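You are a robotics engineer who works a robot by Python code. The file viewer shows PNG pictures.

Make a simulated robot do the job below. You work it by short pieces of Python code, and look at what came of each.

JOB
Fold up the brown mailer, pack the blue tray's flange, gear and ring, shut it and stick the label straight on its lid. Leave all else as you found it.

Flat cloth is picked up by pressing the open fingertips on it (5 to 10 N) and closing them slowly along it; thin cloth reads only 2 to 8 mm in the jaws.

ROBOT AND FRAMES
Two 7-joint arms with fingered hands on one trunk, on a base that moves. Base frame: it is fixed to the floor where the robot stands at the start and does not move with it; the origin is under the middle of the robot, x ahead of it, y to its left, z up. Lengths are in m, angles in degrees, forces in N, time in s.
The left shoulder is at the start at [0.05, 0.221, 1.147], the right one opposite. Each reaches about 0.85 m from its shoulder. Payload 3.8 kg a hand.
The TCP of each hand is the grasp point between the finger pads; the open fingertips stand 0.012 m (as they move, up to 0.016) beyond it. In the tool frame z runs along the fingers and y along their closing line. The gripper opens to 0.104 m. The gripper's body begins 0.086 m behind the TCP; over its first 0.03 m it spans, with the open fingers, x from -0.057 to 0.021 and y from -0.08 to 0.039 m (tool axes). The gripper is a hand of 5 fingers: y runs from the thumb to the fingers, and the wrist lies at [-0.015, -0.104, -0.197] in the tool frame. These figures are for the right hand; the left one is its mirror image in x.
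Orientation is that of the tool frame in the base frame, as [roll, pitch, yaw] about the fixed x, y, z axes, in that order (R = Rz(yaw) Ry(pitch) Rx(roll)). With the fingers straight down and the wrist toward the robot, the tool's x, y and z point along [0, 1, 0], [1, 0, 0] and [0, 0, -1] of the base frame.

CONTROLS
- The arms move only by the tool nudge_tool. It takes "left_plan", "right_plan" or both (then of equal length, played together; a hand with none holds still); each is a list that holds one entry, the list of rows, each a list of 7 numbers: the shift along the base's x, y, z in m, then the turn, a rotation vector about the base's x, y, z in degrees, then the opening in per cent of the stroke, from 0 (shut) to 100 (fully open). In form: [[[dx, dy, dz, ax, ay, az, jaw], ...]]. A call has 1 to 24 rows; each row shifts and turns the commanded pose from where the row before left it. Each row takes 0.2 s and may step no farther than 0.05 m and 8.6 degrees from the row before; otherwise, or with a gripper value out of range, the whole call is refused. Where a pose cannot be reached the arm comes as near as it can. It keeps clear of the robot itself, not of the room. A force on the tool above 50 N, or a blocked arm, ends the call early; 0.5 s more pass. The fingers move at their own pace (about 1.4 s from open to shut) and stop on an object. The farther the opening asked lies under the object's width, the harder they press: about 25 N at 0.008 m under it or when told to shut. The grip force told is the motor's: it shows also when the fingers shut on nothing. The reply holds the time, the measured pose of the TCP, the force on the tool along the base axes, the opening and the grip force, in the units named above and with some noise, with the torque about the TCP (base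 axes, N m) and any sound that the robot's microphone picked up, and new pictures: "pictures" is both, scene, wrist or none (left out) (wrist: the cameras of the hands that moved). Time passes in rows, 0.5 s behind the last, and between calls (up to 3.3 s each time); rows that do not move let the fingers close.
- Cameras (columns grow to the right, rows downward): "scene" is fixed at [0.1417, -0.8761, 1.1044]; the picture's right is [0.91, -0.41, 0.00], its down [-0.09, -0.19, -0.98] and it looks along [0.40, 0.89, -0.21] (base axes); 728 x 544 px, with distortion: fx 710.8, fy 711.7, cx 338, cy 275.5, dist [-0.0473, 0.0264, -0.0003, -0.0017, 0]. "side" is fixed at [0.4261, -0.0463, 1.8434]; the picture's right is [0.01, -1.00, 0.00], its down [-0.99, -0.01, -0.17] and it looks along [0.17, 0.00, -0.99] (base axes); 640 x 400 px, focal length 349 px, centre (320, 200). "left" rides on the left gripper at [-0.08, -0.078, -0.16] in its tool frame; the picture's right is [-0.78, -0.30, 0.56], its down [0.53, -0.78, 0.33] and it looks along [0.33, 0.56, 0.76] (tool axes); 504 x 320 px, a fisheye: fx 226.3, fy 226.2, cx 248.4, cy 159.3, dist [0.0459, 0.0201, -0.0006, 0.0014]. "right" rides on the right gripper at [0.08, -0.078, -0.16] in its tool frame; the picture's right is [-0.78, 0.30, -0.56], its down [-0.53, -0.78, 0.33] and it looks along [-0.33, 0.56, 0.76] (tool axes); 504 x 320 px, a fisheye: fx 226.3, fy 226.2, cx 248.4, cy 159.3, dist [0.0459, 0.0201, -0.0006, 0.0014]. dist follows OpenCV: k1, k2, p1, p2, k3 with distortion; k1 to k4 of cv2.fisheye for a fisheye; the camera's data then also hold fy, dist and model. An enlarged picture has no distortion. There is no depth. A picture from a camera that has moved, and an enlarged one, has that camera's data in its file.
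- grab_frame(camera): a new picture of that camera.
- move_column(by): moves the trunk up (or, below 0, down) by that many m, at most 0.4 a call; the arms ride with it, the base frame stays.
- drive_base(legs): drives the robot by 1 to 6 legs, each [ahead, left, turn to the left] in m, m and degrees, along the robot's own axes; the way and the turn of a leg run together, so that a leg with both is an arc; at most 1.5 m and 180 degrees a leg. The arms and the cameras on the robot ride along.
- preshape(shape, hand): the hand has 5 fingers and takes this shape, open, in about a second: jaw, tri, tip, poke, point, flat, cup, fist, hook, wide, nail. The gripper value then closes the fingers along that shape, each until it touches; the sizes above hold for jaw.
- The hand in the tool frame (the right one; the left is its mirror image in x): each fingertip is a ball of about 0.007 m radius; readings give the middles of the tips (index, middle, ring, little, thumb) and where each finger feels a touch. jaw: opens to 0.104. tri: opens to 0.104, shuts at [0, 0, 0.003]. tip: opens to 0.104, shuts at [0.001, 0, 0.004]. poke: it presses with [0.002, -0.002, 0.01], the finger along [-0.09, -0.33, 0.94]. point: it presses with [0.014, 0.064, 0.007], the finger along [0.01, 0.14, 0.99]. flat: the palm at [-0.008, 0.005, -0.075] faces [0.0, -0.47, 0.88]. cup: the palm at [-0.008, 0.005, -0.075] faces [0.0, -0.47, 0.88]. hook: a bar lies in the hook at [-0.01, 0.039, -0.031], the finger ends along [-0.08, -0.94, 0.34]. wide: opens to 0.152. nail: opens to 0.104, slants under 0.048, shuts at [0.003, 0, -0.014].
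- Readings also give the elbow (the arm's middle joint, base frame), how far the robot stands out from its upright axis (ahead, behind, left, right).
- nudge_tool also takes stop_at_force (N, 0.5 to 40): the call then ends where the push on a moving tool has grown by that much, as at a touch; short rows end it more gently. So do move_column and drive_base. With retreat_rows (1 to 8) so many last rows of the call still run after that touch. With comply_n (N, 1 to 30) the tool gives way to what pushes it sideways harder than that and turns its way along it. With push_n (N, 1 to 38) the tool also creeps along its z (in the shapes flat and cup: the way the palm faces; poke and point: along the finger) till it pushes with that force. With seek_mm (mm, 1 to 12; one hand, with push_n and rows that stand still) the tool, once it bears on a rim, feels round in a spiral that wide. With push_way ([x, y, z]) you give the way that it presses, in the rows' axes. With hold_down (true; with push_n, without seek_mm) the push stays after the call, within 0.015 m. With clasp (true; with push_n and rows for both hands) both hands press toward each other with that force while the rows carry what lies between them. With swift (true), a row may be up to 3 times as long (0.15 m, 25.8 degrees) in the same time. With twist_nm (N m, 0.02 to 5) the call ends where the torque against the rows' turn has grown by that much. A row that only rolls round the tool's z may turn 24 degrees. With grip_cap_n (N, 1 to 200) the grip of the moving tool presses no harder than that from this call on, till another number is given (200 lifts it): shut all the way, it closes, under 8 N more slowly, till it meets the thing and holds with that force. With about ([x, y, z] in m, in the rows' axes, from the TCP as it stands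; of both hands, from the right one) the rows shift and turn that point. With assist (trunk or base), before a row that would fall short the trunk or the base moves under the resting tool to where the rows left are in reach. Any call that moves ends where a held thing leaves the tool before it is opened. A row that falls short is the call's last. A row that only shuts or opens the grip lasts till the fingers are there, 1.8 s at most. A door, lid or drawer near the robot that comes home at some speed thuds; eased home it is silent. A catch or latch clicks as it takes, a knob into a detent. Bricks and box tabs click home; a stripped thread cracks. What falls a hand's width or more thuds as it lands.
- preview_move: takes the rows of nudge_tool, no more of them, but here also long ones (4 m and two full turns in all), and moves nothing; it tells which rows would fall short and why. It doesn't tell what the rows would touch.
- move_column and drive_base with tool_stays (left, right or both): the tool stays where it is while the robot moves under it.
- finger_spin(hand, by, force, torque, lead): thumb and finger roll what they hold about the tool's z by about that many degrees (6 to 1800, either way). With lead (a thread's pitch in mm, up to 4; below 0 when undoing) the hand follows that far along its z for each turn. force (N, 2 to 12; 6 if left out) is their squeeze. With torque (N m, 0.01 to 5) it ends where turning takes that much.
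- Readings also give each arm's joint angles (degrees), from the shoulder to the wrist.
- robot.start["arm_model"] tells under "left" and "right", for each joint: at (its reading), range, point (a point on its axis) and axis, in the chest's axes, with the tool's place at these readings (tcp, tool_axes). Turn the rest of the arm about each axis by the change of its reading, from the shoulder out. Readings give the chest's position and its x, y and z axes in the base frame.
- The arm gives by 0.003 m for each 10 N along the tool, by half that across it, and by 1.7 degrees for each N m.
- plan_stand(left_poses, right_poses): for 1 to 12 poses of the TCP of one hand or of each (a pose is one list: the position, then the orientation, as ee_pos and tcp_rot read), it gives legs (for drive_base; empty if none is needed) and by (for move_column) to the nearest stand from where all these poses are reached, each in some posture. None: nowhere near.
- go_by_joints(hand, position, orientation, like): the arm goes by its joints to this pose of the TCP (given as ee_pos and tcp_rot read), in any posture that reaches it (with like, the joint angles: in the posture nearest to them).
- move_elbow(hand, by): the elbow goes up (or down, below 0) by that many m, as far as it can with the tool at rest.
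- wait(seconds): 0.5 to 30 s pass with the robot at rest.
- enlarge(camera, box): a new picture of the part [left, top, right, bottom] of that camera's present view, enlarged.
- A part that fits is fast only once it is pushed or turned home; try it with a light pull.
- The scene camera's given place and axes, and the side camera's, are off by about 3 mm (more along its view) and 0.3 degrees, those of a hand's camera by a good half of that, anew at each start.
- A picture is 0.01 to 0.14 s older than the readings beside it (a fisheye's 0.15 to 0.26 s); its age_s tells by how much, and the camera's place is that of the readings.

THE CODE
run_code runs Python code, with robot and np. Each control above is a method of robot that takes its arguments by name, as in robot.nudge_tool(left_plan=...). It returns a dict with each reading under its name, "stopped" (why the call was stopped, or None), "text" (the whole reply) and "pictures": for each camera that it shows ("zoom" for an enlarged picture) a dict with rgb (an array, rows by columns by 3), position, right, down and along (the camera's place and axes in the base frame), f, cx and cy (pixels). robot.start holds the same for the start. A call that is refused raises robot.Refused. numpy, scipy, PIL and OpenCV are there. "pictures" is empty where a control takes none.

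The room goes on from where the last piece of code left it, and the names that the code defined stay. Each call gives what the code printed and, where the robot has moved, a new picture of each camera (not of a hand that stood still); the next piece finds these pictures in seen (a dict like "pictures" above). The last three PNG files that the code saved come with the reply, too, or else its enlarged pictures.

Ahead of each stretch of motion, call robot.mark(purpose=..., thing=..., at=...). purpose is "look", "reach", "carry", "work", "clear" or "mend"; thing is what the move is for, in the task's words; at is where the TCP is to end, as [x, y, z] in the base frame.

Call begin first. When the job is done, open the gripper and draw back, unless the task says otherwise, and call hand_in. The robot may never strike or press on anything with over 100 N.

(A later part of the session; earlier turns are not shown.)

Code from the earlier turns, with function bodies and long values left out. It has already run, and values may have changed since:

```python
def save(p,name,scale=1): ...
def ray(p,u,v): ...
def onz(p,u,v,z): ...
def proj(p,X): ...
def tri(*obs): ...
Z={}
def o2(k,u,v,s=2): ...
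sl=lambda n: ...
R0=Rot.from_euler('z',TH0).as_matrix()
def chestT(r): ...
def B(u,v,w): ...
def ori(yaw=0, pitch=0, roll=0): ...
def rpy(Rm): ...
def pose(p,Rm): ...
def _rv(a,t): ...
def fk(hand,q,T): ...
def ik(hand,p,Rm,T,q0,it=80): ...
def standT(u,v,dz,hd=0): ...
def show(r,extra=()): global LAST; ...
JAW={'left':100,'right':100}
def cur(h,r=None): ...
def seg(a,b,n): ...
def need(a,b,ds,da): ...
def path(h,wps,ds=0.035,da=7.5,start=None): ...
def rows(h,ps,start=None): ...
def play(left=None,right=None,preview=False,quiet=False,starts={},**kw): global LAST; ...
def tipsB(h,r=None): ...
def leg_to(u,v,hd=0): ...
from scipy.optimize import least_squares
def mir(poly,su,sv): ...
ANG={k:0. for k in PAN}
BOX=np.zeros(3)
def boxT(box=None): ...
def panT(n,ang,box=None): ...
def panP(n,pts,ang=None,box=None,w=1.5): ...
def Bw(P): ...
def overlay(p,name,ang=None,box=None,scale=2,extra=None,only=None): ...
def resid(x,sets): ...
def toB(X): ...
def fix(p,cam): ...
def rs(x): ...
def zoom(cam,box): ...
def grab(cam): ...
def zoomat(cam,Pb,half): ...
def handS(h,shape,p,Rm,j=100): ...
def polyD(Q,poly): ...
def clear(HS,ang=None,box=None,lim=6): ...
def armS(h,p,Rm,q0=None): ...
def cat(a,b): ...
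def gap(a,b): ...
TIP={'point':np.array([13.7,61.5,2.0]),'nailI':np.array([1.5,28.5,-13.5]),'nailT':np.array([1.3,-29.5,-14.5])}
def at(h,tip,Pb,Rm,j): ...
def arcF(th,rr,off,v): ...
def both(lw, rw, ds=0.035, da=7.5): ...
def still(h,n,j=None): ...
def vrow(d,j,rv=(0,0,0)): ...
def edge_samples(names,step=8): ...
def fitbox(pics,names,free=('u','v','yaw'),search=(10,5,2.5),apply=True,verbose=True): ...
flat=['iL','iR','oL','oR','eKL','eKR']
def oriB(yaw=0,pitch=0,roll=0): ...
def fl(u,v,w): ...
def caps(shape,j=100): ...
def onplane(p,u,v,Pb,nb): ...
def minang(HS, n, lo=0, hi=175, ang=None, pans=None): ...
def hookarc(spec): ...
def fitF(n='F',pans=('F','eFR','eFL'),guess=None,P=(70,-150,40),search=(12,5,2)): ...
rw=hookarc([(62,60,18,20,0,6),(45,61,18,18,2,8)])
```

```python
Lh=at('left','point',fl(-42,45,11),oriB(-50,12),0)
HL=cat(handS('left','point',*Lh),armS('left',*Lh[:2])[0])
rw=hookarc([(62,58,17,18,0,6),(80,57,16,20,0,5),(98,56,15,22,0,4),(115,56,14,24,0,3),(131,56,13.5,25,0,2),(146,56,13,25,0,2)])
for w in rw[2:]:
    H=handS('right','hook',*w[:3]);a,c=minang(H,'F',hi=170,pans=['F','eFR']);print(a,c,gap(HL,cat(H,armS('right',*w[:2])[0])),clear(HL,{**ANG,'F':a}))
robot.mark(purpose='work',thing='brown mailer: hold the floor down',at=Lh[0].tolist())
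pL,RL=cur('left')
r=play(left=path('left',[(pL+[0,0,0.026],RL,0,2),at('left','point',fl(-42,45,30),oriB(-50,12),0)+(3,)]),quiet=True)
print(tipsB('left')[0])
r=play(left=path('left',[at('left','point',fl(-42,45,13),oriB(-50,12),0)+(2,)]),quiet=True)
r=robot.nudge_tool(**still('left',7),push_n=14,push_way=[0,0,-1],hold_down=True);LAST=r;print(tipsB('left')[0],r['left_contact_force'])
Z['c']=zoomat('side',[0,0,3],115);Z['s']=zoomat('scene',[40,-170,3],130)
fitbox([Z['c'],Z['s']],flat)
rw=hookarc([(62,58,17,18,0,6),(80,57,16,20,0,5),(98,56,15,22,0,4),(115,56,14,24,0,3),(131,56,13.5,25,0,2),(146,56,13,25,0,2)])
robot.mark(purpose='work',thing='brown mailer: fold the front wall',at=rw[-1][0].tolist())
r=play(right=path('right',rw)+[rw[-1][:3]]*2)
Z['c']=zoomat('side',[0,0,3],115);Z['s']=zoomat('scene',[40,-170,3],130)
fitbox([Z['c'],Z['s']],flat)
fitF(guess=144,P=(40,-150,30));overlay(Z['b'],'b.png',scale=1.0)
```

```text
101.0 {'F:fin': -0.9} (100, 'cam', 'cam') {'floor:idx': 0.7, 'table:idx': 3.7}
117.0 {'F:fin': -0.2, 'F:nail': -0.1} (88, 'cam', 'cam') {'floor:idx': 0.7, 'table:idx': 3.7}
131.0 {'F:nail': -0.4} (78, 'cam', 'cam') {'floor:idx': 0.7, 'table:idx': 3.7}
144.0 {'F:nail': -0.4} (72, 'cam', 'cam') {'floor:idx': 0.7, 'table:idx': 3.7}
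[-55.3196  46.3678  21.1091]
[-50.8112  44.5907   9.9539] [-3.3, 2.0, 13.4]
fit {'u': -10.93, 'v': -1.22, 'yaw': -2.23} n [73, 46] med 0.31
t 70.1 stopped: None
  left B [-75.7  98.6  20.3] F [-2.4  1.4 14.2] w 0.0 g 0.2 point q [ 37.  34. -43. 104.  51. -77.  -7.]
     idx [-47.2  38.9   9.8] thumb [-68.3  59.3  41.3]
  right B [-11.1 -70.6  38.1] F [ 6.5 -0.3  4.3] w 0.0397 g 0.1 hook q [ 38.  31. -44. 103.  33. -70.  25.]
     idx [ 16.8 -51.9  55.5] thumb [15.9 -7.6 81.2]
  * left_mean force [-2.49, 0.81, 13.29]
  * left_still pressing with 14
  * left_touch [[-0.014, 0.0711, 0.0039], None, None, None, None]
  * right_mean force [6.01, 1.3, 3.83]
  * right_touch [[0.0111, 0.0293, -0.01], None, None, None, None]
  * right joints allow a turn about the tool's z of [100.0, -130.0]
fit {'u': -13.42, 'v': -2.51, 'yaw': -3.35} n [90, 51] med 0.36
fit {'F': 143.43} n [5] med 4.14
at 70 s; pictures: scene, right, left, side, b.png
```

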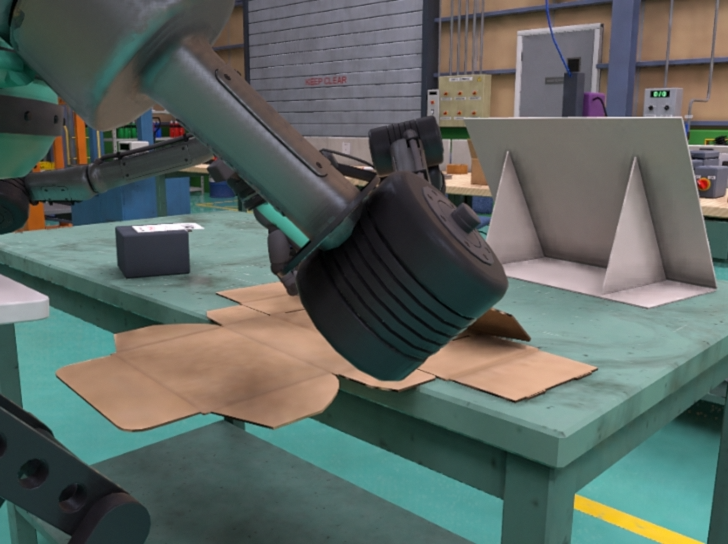

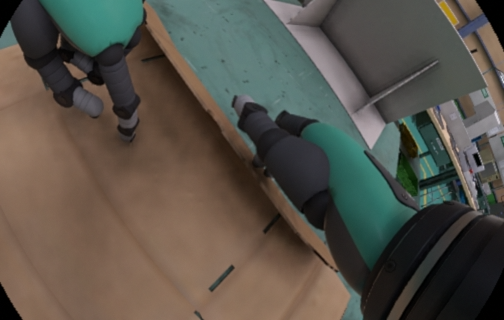

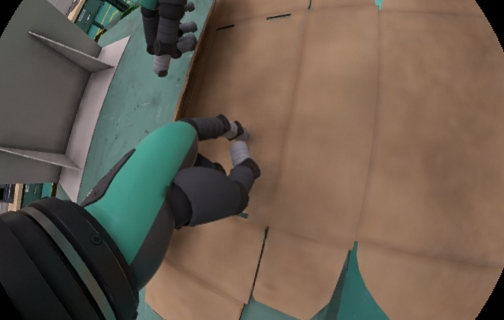

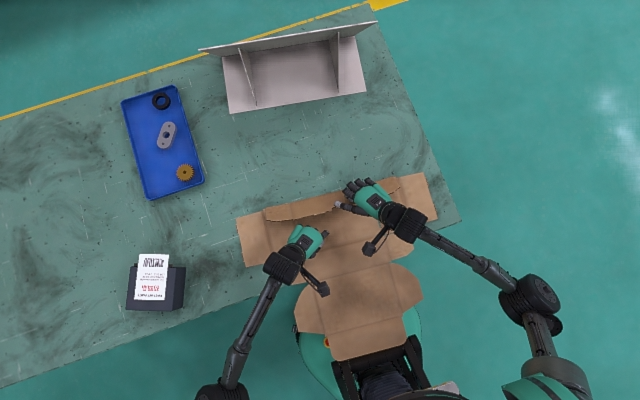

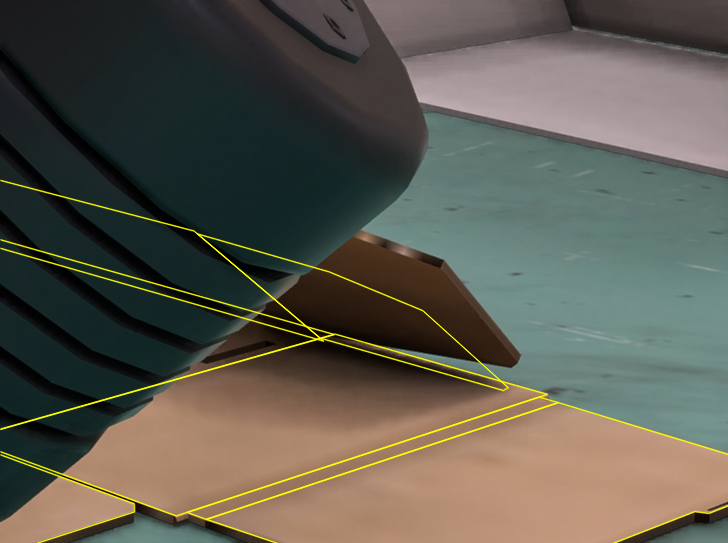

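```python
ANG['F']=134;ANG['eFR']=-6;ANG['eFL']=-6
Z['c']=zoomat('side',[30,0,20],105)
Z['d']=zoomat('right',[30,-20,40],130)
def fitpts(obs,free):
    def un(x):
        b=BOX.copy();a=dict(ANG)
        for k,val in zip(free,x):
            if k in('u','v','yaw'): b[('u','v','yaw').index(k)]=val
            else: a[k]=val
        return b,a
    def rs(x):
        b,a=un(x);o=[]
        for p,n,q,px in obs:
            X=Bw(panP(n,[q],a,b));o.append((proj(p,X)[0]-px)/p['f']*np.linalg.norm(X-p['position'])*1000)
        return np.concatenate(o)
    x=np.array([BOX[('u','v','yaw').index(k)] if k in('u','v','yaw') else ANG[k] for k in free],float)
    s=least_squares(rs,x);b,a=un(s.x);BOX[:]=b;ANG.update(a);print('fitpts',dict(zip(free,s.x.round(1).tolist())),s.fun.round(1))
fitpts([(Z['b'],'eFR',(135.6,-190,1.5),(443,263)),(Z['b'],'eFR',(84,-190,1.5),(519,356))],('F','eFR'))
overlay(Z['c'],'c.png',scale=1.7,only=['F','eFL','eFR','floor','oL','oR'])
```

```text
fitpts {'F': 138.4, 'eFR': -6.6} [0.5 0.4 0.9 0.1]
at 70 s; pictures: c.png
```

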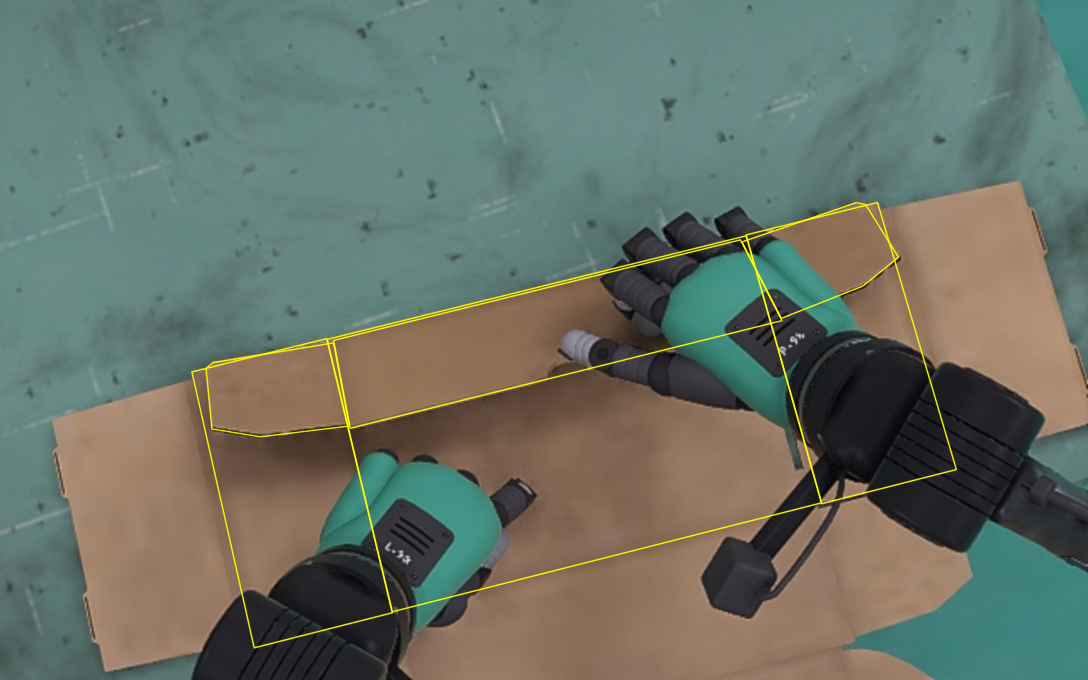

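```python
rw=hookarc([(128,56,14,25,0,2),(110,56,15,24,0,3),(92,57,16,22,0,4),(72,59,19,20,0,4)])
rw+=[at('right','hookM',fl(125,-85,85),oriB(20,5,2),100)+(2,),at('right','hookM',fl(112,-140,125),oriB(20,10,0),100)+(3,)]
robot.mark(purpose='clear',thing='brown mailer: front wall',at=rw[-1][0].tolist())
r=play(right=path('right',rw),quiet=True)
r=robot.preshape(shape='point',hand='right');JAW['right']=0;show(r)
ANG.update(F=81,eFR=-2,eFL=-2)
Z['c']=zoomat('side',[0,0,3],115);Z['s']=zoomat('scene',[40,-170,3],130)
fitbox([Z['c'],Z['s']],flat)
Z['b']=zoomat('scene',[70,-150,40],90);fitbox([Z['b'],Z['c']],['F','eFR','eFL'],free=('F','eFR','eFL'),search=(8,4,2));overlay(Z['b'],'b.png',scale=1.0)
```

```text
t 75.5 stopped: None
  left B [-72.9  98.   20.9] F [ 1.6 -3.4 13.7] w 0.0962 g 0.0 point q [ 37.  34. -43. 104.  51. -77.  -7.]
     idx [-45.5  40.9  10.5] thumb [-65.5  58.8  42.1]
  right B [  46.8 -148.2  121.1] F [0.4 0.1 0.6] w 0.0 g 0.0 point q [ 55.  28. -39.  86.  44. -87.  16.]
     idx [ 106.5 -115.3  111.4] thumb [  77.  -118.6  142.1]
  * left_still pressing with 14
  * left_touch [[-0.0134, 0.0693, 0.0049], None, None, None, None]
fit {'u': -13.5, 'v': -2.4, 'yaw': -3.35} n [70, 45] med 0.34
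fit {'F': 71.12, 'eFR': -0.98, 'eFL': -0.24} n [13, 44] med 0.3
at 75 s; pictures: scene, right, left, side, b.png
```

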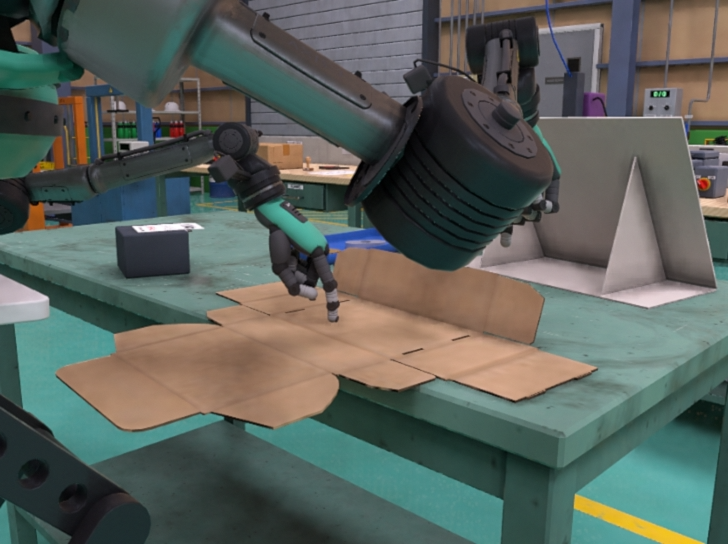

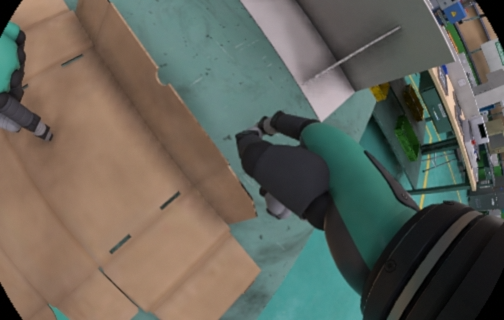

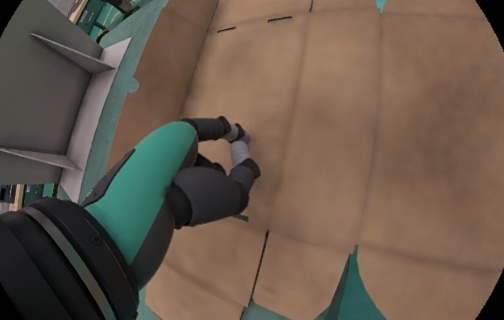

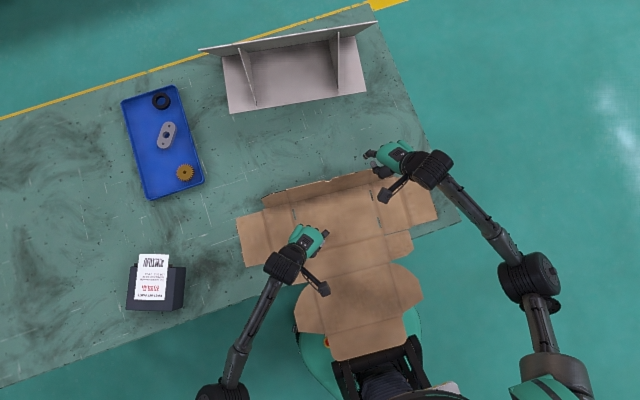

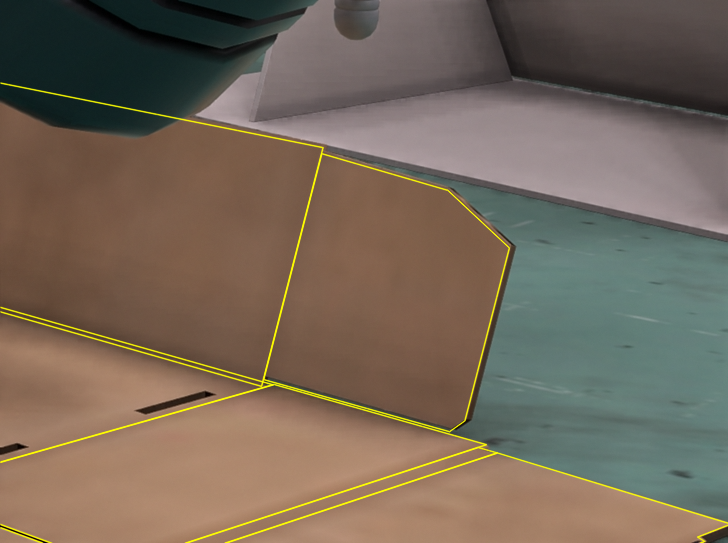

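```python
def arcP(n,th,rr,off,v,ang=None):
    s=1 if n=='F' else -1
    return panP(n,[(s*(77.5+rr),v,1.5-off)],{**(ang or ANG),n:th})[0]
HL=cat(handS('left','point',*cur('left')),armS('left',*cur('left'))[0])
def ptarc(spec): return [at('right','point',arcP('F',th,rr,off,-60),oriB(yw,pt),0)+(2,) for th,rr,off,yw,pt in spec]
rw=[at('right','point',fl(126,-65,92),oriB(25,12),0)]+ptarc([(70,64,15,25,14),(90,64,8.5,25,16),(108,64,8.5,25,18),(125,64,8.5,25,20)])
for w in rw[1:]+ptarc([(145,64,8.5,25,22),(165,64,8.5,25,22)]):
    H=handS('right','point',*w[:3]);A,q,e=armS('right',*w[:2]);print(gap(HL,cat(H,A)),round(e*1000),[ (t,clear(H,{**ANG,'F':t},lim=3)) for t in [np.degrees(np.arctan2(*(np.linalg.inv(boxT())@np.r_[toB(w[0]+w[1]@TIP['point']/1000)[0],1]-[77.5,0,1.5,0])[[2,0]])).round()+7.5]])
robot.mark(purpose='work',thing='brown mailer: break the front crease farther',at=rw[-1][0].tolist())
r=play(right=path('right',rw)+[rw[-1][:3]]*4,quiet=True)
def mF(r,h='right'): return (R0.T@np.array(r[h+'_mean force'])).round(2) if r.get(h+'_mean force') is not None else None
def rep(guess):
    ANG['F']=guess;Z['c']=zoomat('side',[0,0,3],115);fitbox([Z['c']],['iL','iR','eKL','eKR'],verbose=False)
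    t=(np.linalg.inv(boxT())@np.r_[tipsB('right')[0],1])[:3]-[77.5,0,1.5];rr=np.sqrt(t[0]**2+t[2]**2-8.5**2);th=np.degrees(np.arctan2(t[2],t[0])+np.arctan2(8.5,rr))
    F=np.array(LAST['right_mean force'])@R0;print('BOX',BOX.round(1),'wall',round(th,1),'r',round(rr),'F',F.round(2),'torque',round((F[0]*t[2]-F[2]*t[0])/1000,3),LAST['stopped']);ANG['F']=th
print(r['right_mean force'],r['text'][-400:]);rep(122)
```

```text
(137, 'wrist', 'cam') 0 [(np.float64(64.5), {'F:idx': -6.7})]
(127, 'wrist', 'cam') 0 [(np.float64(89.5), {'F:idx': -2.1})]
(119, 'wrist', 'cam') 0 [(np.float64(107.5), {'F:idx': -1.0})]
(112, 'wrist', 'cam') 0 [(np.float64(124.5), {'F:idx': -1.0})]
(103, 'wrist', 'cam') 0 [(np.float64(144.5), {'F:idx': -0.9})]
(91, 'cam', 'cam') 0 [(np.float64(164.5), {'F:idx': -0.9})]
[2.49, 0.42, 0.58] , -44.4, 91.2, 45.0, -94.2, 20.0]
right_elbow: [0.3871, -0.4825, 1.0556]
right joints allow a turn about the tool's z of: [120.0, -90.0]
trunk travel left (down, up): [-0.295, 0.161]
robot x, y, heading: [0.0494, -0.2445, 18.3]
stands out: [0.59, 0.351, 0.447, 0.41]
chest position: [0.0405, -0.2496, 1.2238]
chest axes: [[0.9479, 0.3111, -0.0692], [-0.3118, 0.9501, 0.0006], [0.0659, 0.021, 0.9976]]
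BOX [-13.5  -2.7  -3.4] wall 123.4 r 65 F [ 2.5  -0.38  0.58] torque 0.164 None
at 79 s; pictures: scene, right, left, side, 196_zoom.png
```

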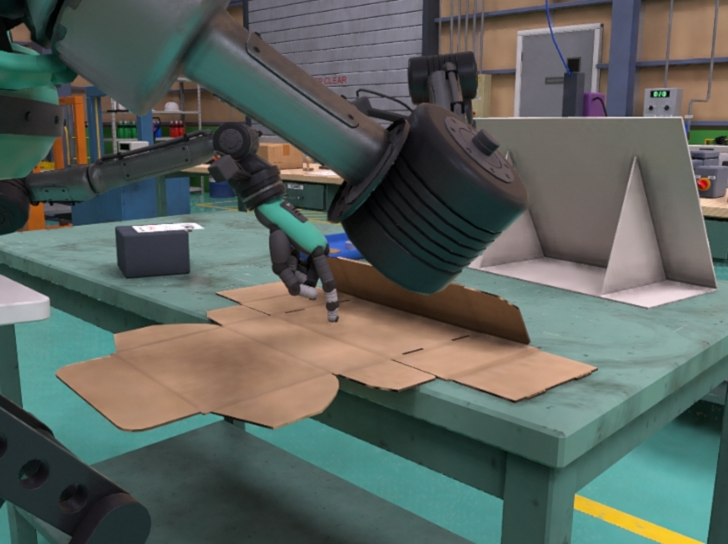

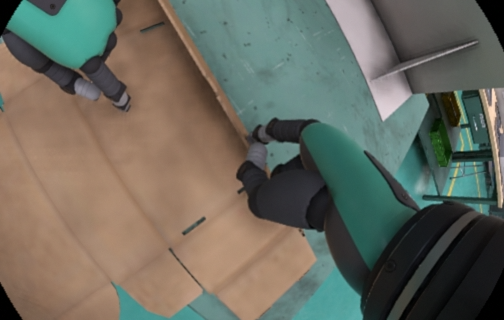

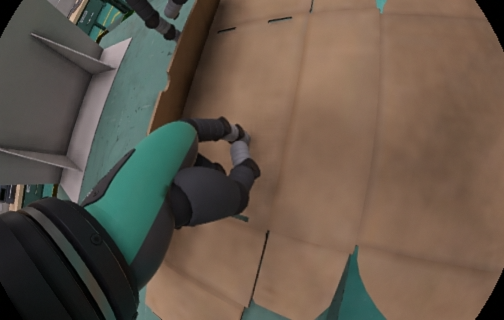

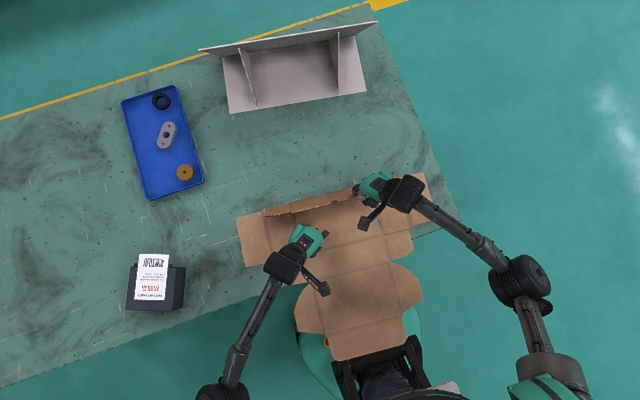

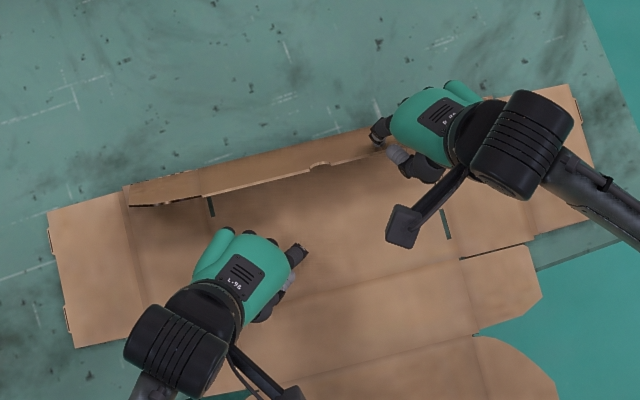

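```python
rw=ptarc([(137,64,8.5,25,21),(149,64,8.5,25,22)])
robot.mark(purpose='work',thing='brown mailer: break the front crease farther',at=rw[-1][0].tolist())
r=play(right=path('right',rw)+[rw[-1][:3]]*3,quiet=True,stop_at_force=9)
if r.get('right_mean force') is None: LAST=robot.wait(seconds=0.6)
rep(142);print(LAST['right_fingertips'][0],[l for l in r['text'].split('\n') if 'sound' in l or 'hear' in l])
Z['b']=zoomat('scene',[40,-150,30],70);overlay(Z['b'],'b.png',scale=1.0,only=['F','eFR'])
```

```text
BOX [-13.6  -2.7  -3.4] wall 139.6 r 62 F [ 4.74 -1.14  8.23] torque 0.566 None
[0.0128, 0.0642, -0.0009] []
at 81 s; pictures: scene, right, side, b.png
```

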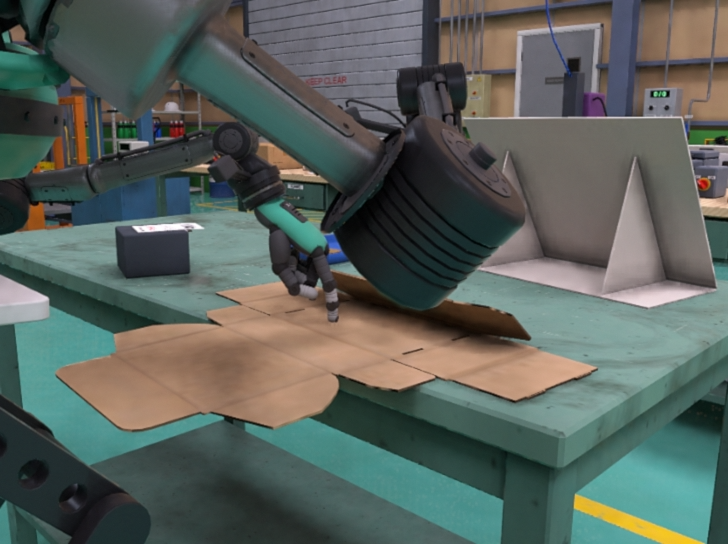

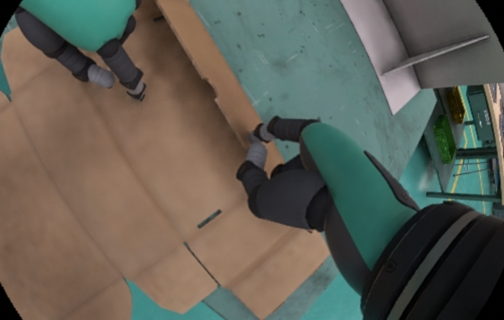

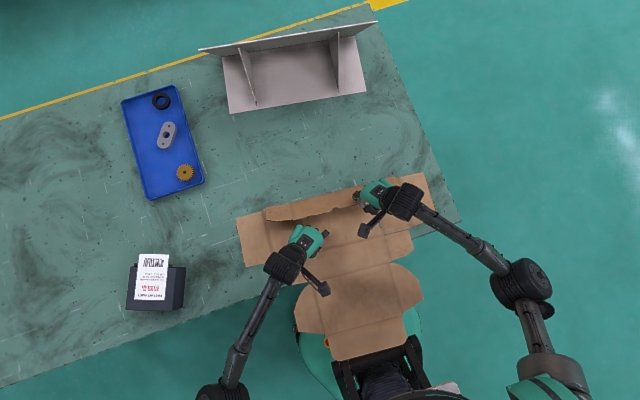

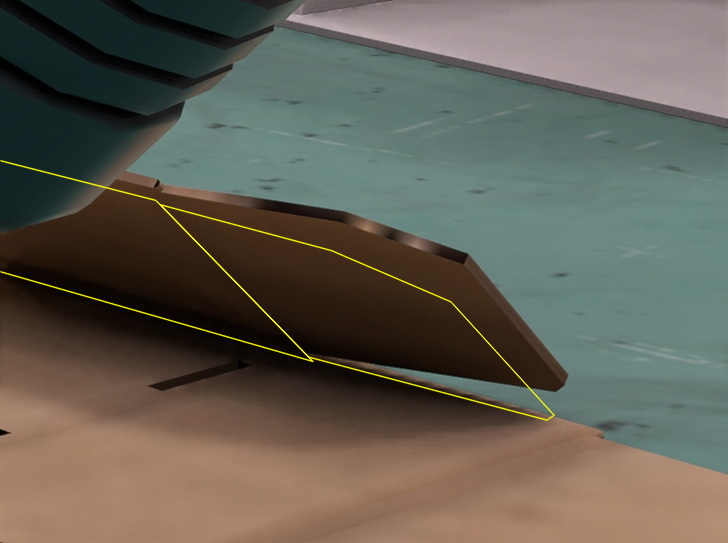

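```python
def earpt(n,th,e,h,Lr=62,off=8.5):
    wall=n[1];su=1 if wall=='F' else -1;sv=1 if n[2]=='L' else -1
    a={**ANG,wall:th,n:e}
    return panP(n,[(su*(77.5+h),sv*(118.3+Lr),1.5-off)],a)[0],a
def other(h,shape,j=0): return cat(handS(h,shape,*cur(h),j),armS(h,*cur(h))[0])
def check(h,shape,w,a,HO=None,lim=4):
    H=handS(h,shape,*w[:3]);A,q,e=armS(h,*w[:2]);HA=cat(H,A)
    return clear(HA,a,lim=lim),(gap(HO,HA) if HO is not None else None),round(e*1000),q.round().astype(int).tolist()
ANG.update(F=71.5,eFR=0,eFL=0)
HL=other('left','point')
EAR=[(71.5,0,50,22,25,22),(80,3,46,8.5,25,26),(88,18,44,8.5,22,28),(85,38,44,8.5,18,28),(80,60,45,8.5,14,26),(73,85,46,8.5,10,24),(67,110,47,8.5,10,22),(60,138,48,8.5,10,20)]
for th,e,h,off,yw,pt in EAR:
    P_,a=earpt('eFR',th,e,h,61,off);w=at('right','point',P_,oriB(yw,pt),0);print(th,e,P_.round(),check('right','point',w,a,HL))
```

```text
71.5 0 [  90. -188.   42.] ({}, (235, 'palm', 'cam'), 0, [57, 31, -41, 71, 50, -88, 1])
80 3 [  66. -187.   46.] ({'eFR:idx': -2.1}, (234, 'palm', 'cam'), 0, [57, 31, -41, 74, 51, -93, 3])
88 18 [  44. -185.   46.] ({'eFR:idx': -0.5}, (222, 'cam', 'cam'), 0, [55, 33, -41, 80, 51, -97, 9])
85 38 [  27. -177.   48.] ({'eFR:idx': -0.6}, (205, 'cam', 'cam'), 0, [52, 34, -40, 87, 50, -99, 16])
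80 60 [  15. -161.   54.] ({'eFR:idx': -1.6}, (182, 'cam', 'cam'), 0, [49, 35, -39, 94, 49, -100, 24])
73 85 [  12. -137.   63.] ({'eFR:idx': -1.1}, (159, 'wrist', 'cam'), 0, [49, 33, -39, 97, 46, -101, 31])
67 110 [  21. -110.   68.] ({'eFR:idx': -0.6}, (136, 'wrist', 'cam'), 0, [50, 29, -41, 96, 43, -100, 33])
60 138 [ 42. -85.  67.] ({'eFR:idx': -0.5}, (118, 'wrist', 'cam'), 0, [52, 25, -43, 91, 40, -98, 34])
at 81 s; pictures: none, as the robot has not moved
```

```python
rw=ptarc([(125,64,9,25,20),(100,64,10,25,18),(74,64,14,25,18),(68,62,24,25,20)])
robot.mark(purpose='clear',thing='brown mailer: front wall',at=rw[-1][0].tolist())
r=play(right=path('right',rw),quiet=True)
def earw(h,n,spec,Lr=61): return [at(h,'point',earpt(n,th,e,hh,Lr,off)[0],oriB(yw,pt),0) for th,e,hh,off,yw,pt in spec]
rw=earw('right','eFR',EAR)
robot.mark(purpose='work',thing='brown mailer: fold the right front ear',at=rw[-1][0].tolist())
ps=path('right',[rw[0]+(4,)]+[w+(2,) for w in rw[1:]])
r=play(right=ps+[ps[-1]]*2)
ANG.update(F=62,eFR=130)
Z['c']=zoomat('side',[0,0,3],115);fitbox([Z['c']],['iL','iR','eKL','eKR']);fitbox([Z['c']],['F','eFL'],free=('F',),search=(12,6,3))
Z['d']=zoomat('right',[55,-85,50],70);overlay(Z['d'],'d.png',scale=1.4,only=['F','eFR','floor'])
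```

```text
t 87.3 stopped: None
  left B [-72.9  98.   21.1] F [ 0.9 -2.9 14.4] w 0.0 g 0.0 point q [ 37.  34. -43. 104.  51. -77.  -7.]
     idx [-45.9  40.8  10.5] thumb [-65.5  58.8  42.4]
  right B [ -15.1 -106.    88.5] F [-0.8 -1.1  0.3] w 0.0 g 0.1 point q [ 52.  26. -44.  92.  40. -98.  34.]
     idx [ 42.1 -85.6  67.7] thumb [ 21. -85. 103.]
  * left_mean force [1.71, -2.59, 13.87]
  * left_still pressing with 14
  * left_touch [[-0.0129, 0.0686, 0.0049], None, None, None, None]
  * right_mean force [-0.18, -0.44, 0.18]
  * right_touch [[0.0187, 0.0692, -0.0034], None, None, None, None]
  * right joints allow a turn about the tool's z of [110.0, -110.0]
fit {'u': -13.64, 'v': -2.58, 'yaw': -3.38} n [75] med 0.4
fit {'F': 65.82} n [41] med 0.18
at 87 s; pictures: scene, right, side, d.png
```

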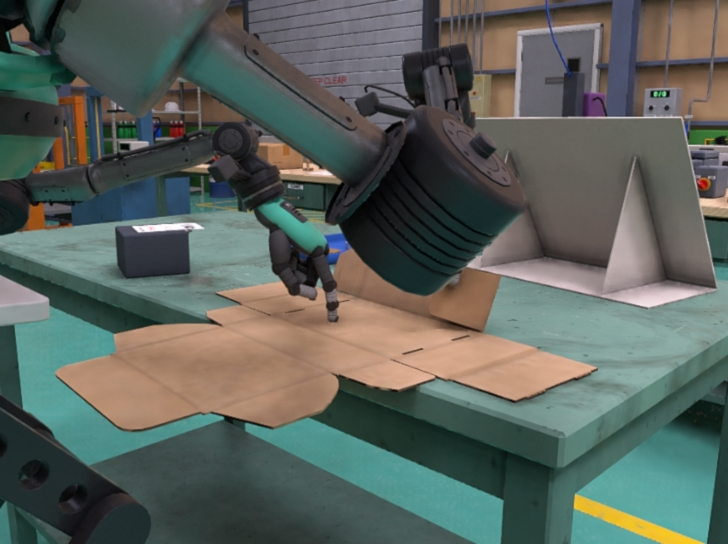

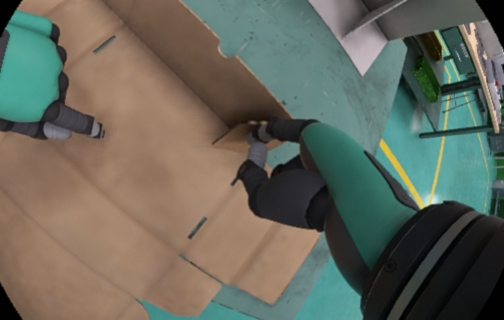

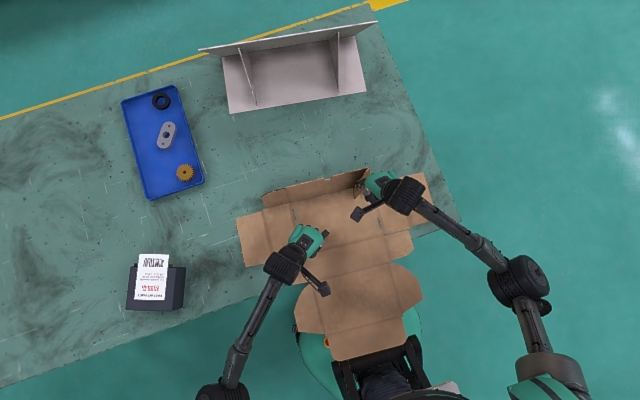

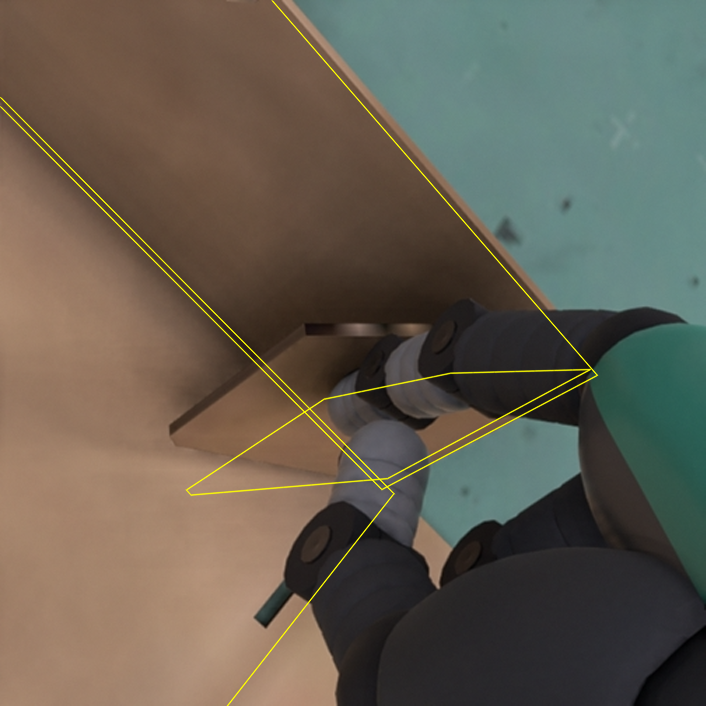

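```python
fitpts([(Z['d'],'eFR',(135.6,-190,1.5),(305/1.4,329/1.4)),(Z['d'],'eFR',(84,-190,1.5),(171/1.4,432/1.4))],('F','eFR'))
fitpts([(Z['d'],'eFR',(135.6,-190,1.5),(305/1.4,329/1.4)),(Z['d'],'eFR',(84,-190,1.5),(171/1.4,432/1.4))],('eFR',))
print(check('right','point',(*cur('right'),0),ANG))
```

```text
fitpts {'F': 66.8, 'eFR': 143.7} [ 0.   0.7  0.8 -0.7]
fitpts {'eFR': 143.7} [ 0.   0.7  0.8 -0.7]
({'eFR:idx': 2.8}, None, 0, [52, 25, -44, 92, 41, -98, 34])
at 87 s; pictures: none, as the robot has not moved
```

```python
rw=earw('right','eFR',[(64,152,48,10,10,20),(63,162,48,10.5,10,20)])
print(check('right','point',rw[-1],{**ANG,'F':63,'eFR':162},HL))
robot.mark(purpose='work',thing='brown mailer: fold the right front ear',at=rw[-1][0].tolist())
ps=path('right',[w+(2,) for w in rw])
r=play(right=ps+[ps[-1]]*2,quiet=True);print(mF(r),tipsB('right')[0])
Z['c']=zoomat('side',[0,0,3],115);ANG['F']=62;fitbox([Z['c']],['F','eFL'],free=('F',),search=(14,6,3))
ANG['eFR']=160
Z['d']=zoomat('right',[65,-75,50],70);overlay(Z['d'],'d.png',scale=1.4,only=['F','eFR','floor'])
```

```text
({'eFR:idx': 1.7}, (109, 'wrist', 'cam'), 0, [54, 22, -45, 87, 39, -96, 34])
[-0.21 -0.2   0.39] [ 56.3286 -68.3224  60.62  ]
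fit {'F': 62.67} n [41] med 0.21
at 89 s; pictures: scene, right, left, side, d.png
```

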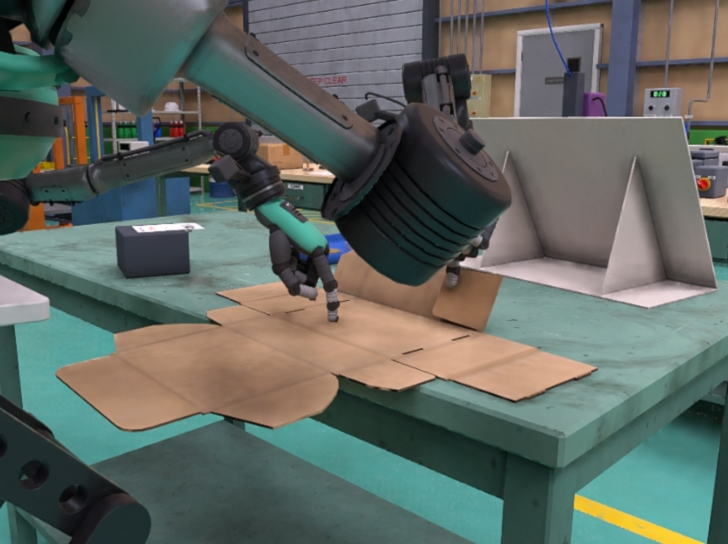

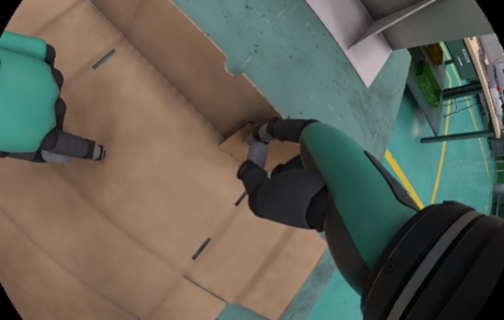

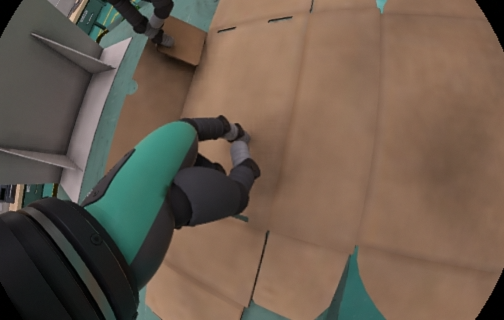

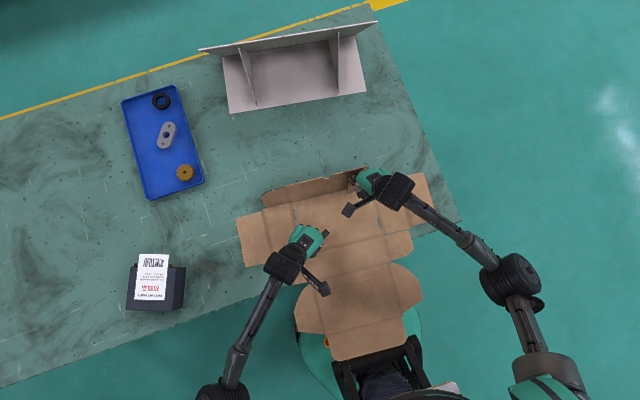

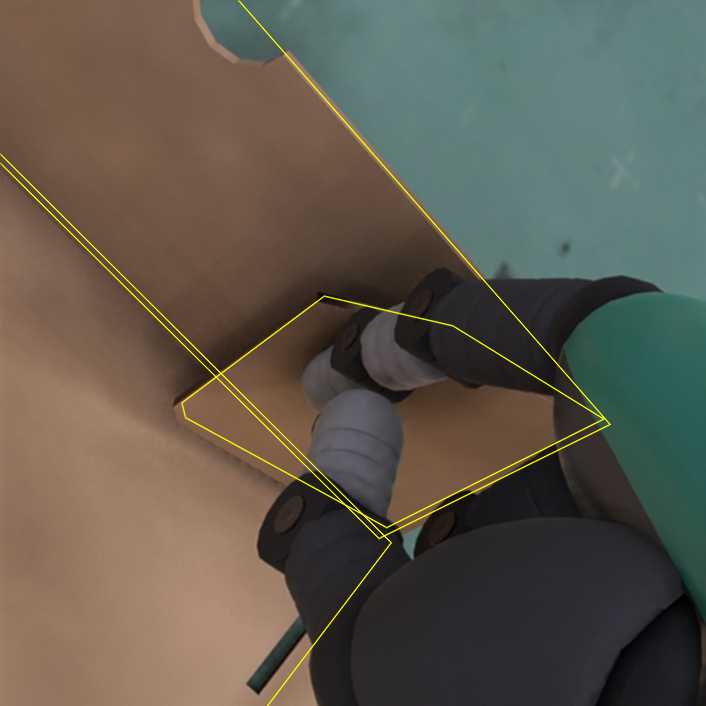

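```python
ANG.update(F=71,eFR=83)
Rh=at('right','point',fl(-22,-40,11),oriB(75,18),0)
print(check('right','point',Rh,ANG,HL))
HRh=cat(handS('right','point',*Rh),armS('right',*Rh[:2])[0])
for K in (60,75,85): print(K,clear(HRh,{**ANG,'K':K},lim=15))
EARL=[(71.5,0,50,22,-25,22),(77,3,46,8.5,-25,26),(83,18,44,8.5,-22,28),(80,38,44,8.5,-18,28),(77,60,45,9,-14,26),(72,85,46,9,-10,24),(68,110,47,9.5,-10,22),(65,136,48,10,-10,20),(63,162,48,10.5,-10,20)]
for th,e,h,off,yw,pt in EARL:
    P_,a=earpt('eFL',th,e,h,61,off);w=at('left','point',P_,oriB(yw,pt),0);print(th,e,check('left','point',w,a,HRh))
rw=earw('right','eFR',[(66,140,50,11,12,20)])+[at('right','point',fl(20,-62,62),oriB(35,20),0),at('right','point',fl(-20,-42,35),oriB(72,18),0),at('right','point',fl(-22,-40,14),oriB(75,18),0)+(2,)]
robot.mark(purpose='work',thing='brown mailer: hold the floor down',at=Rh[0].tolist())
r=play(right=path('right',rw),quiet=True)
r=robot.nudge_tool(**still('right',6),push_n=12,push_way=[0,0,-1],hold_down=True);show(r)
Z['c']=zoomat('side',[0,0,3],115);fitbox([Z['c']],['iL','iR','eKL','eKR']);fitbox([Z['c']],['F','eFL'],free=('F',),search=(14,6,3))
Z['b']=zoomat('scene',[60,-125,40],80);overlay(Z['b'],'b.png',scale=1.0,only=['F','eFR'])
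```

```text
({'floor:idx': 0.7, 'table:idx': 3.7}, (69, 'idx', 'idx'), 0, [50, 30, -50, 90, 62, -85, -29])
60 {'floor:idx': 0.7, 'table:idx': 3.7}
75 {'floor:idx': 0.7, 'lid:cam': -4.6, 'tuck:cam': -4.6, 'fR:cam': -3.4, 'table:idx': 3.7}
85 {'floor:idx': 0.7, 'lid:cam': -12.7, 'lid:camarm': -10.0, 'tuck:cam': -12.7, 'tuck:camarm': -4.6, 'fR:cam': -10.5, 'fR:fore': 14.5, 'fR:camarm': -7.2, 'table:idx': 3.7}
71.5 0 ({}, (201, 'wrist', 'cam'), 0, [62, 24, -42, 61, 49, -86, -8])
77 3 ({'eFL:idx': -2.9}, (194, 'wrist', 'cam'), 0, [62, 24, -43, 64, 50, -91, -6])
83 18 ({'eFL:idx': -1.0}, (185, 'wrist', 'cam'), 0, [59, 26, -42, 71, 50, -95, 0])
80 38 ({'eFL:idx': -1.9}, (171, 'wrist', 'cam'), 0, [56, 28, -41, 78, 49, -98, 8])
77 60 ({'eFL:idx': -1.6}, (153, 'wrist', 'cam'), 0, [53, 29, -40, 86, 48, -99, 16])
72 85 ({'eFL:idx': -0.6}, (126, 'wrist', 'cam'), 0, [51, 28, -40, 91, 45, -100, 23])
68 110 ({'eFL:idx': 0.4}, (102, 'wrist', 'cam'), 0, [51, 25, -41, 92, 42, -100, 26])
65 136 ({'eFL:idx': 1.0}, (78, 'wrist', 'cam'), 0, [52, 22, -42, 89, 39, -97, 27])
63 162 ({'eFL:idx': 1.7}, (60, 'wrist', 'cam'), 0, [55, 17, -44, 82, 38, -95, 26])
t 93.6 stopped: None
  left B [-73.4  98.1  21. ] F [ 1.6 -1.9 14. ] w 0.0001 g 0.0 point q [ 37.  34. -43. 104.  51. -77.  -7.]
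     idx [-46.3  40.5  10.5] thumb [-66.   58.9  42.2]
  right B [-41.1 -98.1  29.7] F [-1.3 -2.6 11.1] w 0.0959 g 0.1 point q [ 49.  29. -48.  89.  61. -84. -30.]
     idx [-36.1 -38.2  12. ] thumb [-44.9 -57.5  46.7]
  * left_mean force [2.35, -2.34, 13.39]
  * left_still pressing with 14
  * left_touch [[-0.0127, 0.0698, 0.0046], None, None, None, None]
  * right_mean force [-0.37, -1.62, 8.71]
  * right_still pressing with 12
  * right_touch [[0.0112, 0.0671, 0.0051], None, None, None, None]
  * right joints allow a turn about the tool's z of [110.0, -80.0]
fit {'u': -13.59, 'v': -2.52, 'yaw': -3.38} n [76] med 0.34
fit {'F': 62.22} n [41] med 0.21
at 94 s; pictures: scene, right, left, side, b.png
```

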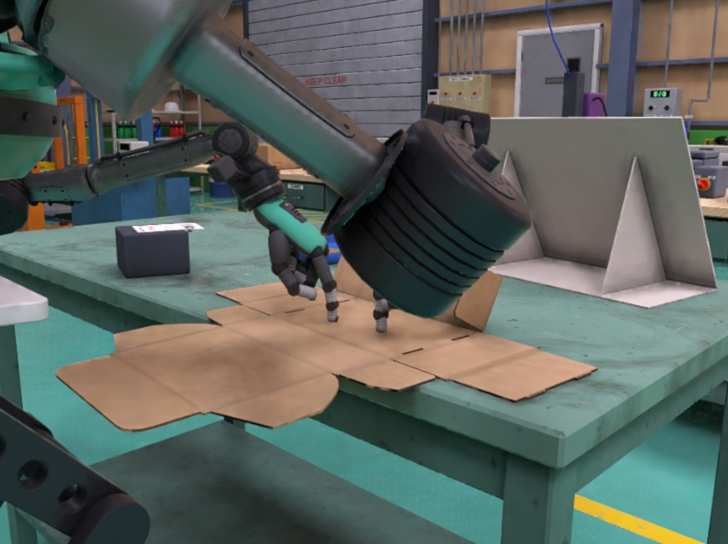

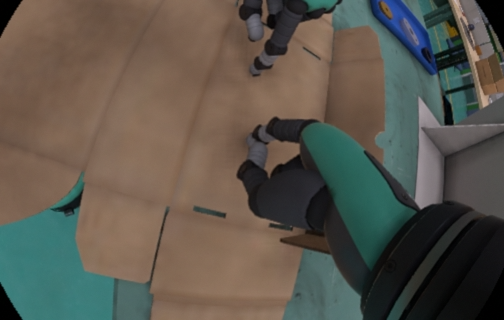

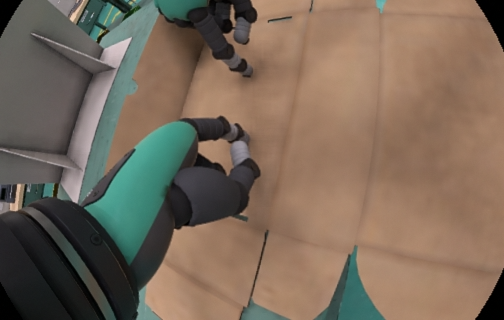

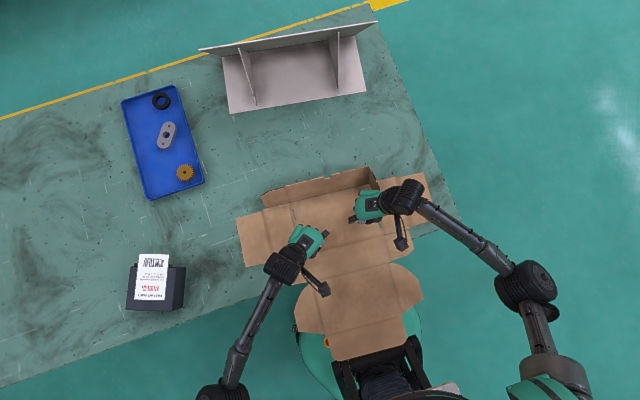

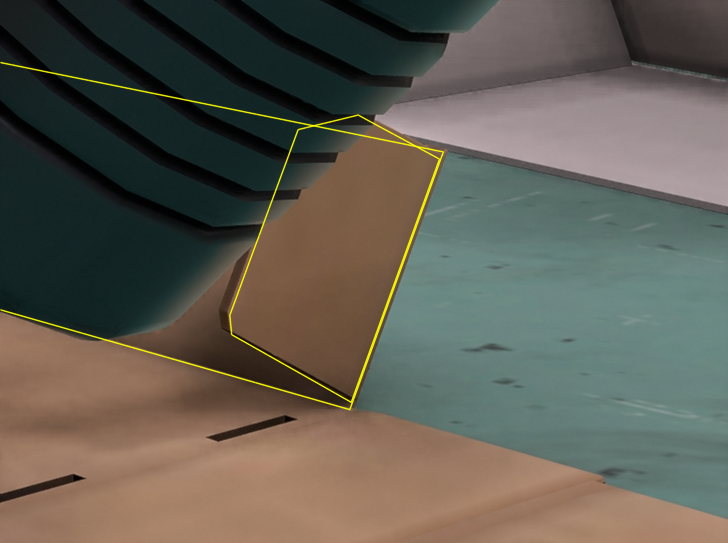

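```python
ANG['eFR']=87
for s_ in (0,6):
    if s_: LAST=robot.wait(seconds=s_)
    Z['c']=zoomat('side',[60,0,30],90);fitbox([Z['c']],['F','eFL'],free=('F',),search=(8,4,2))
    Z['d']=zoomat('right',[40,-120,60],60)
overlay(Z['d'],'d.png',scale=1.0,only=['F','eFR','floor'])
```

```text
fit {'F': 62.44} n [41] med 0.14
fit {'F': 62.5} n [41] med 0.17
at 100 s; pictures: scene, right, side, d.png
```

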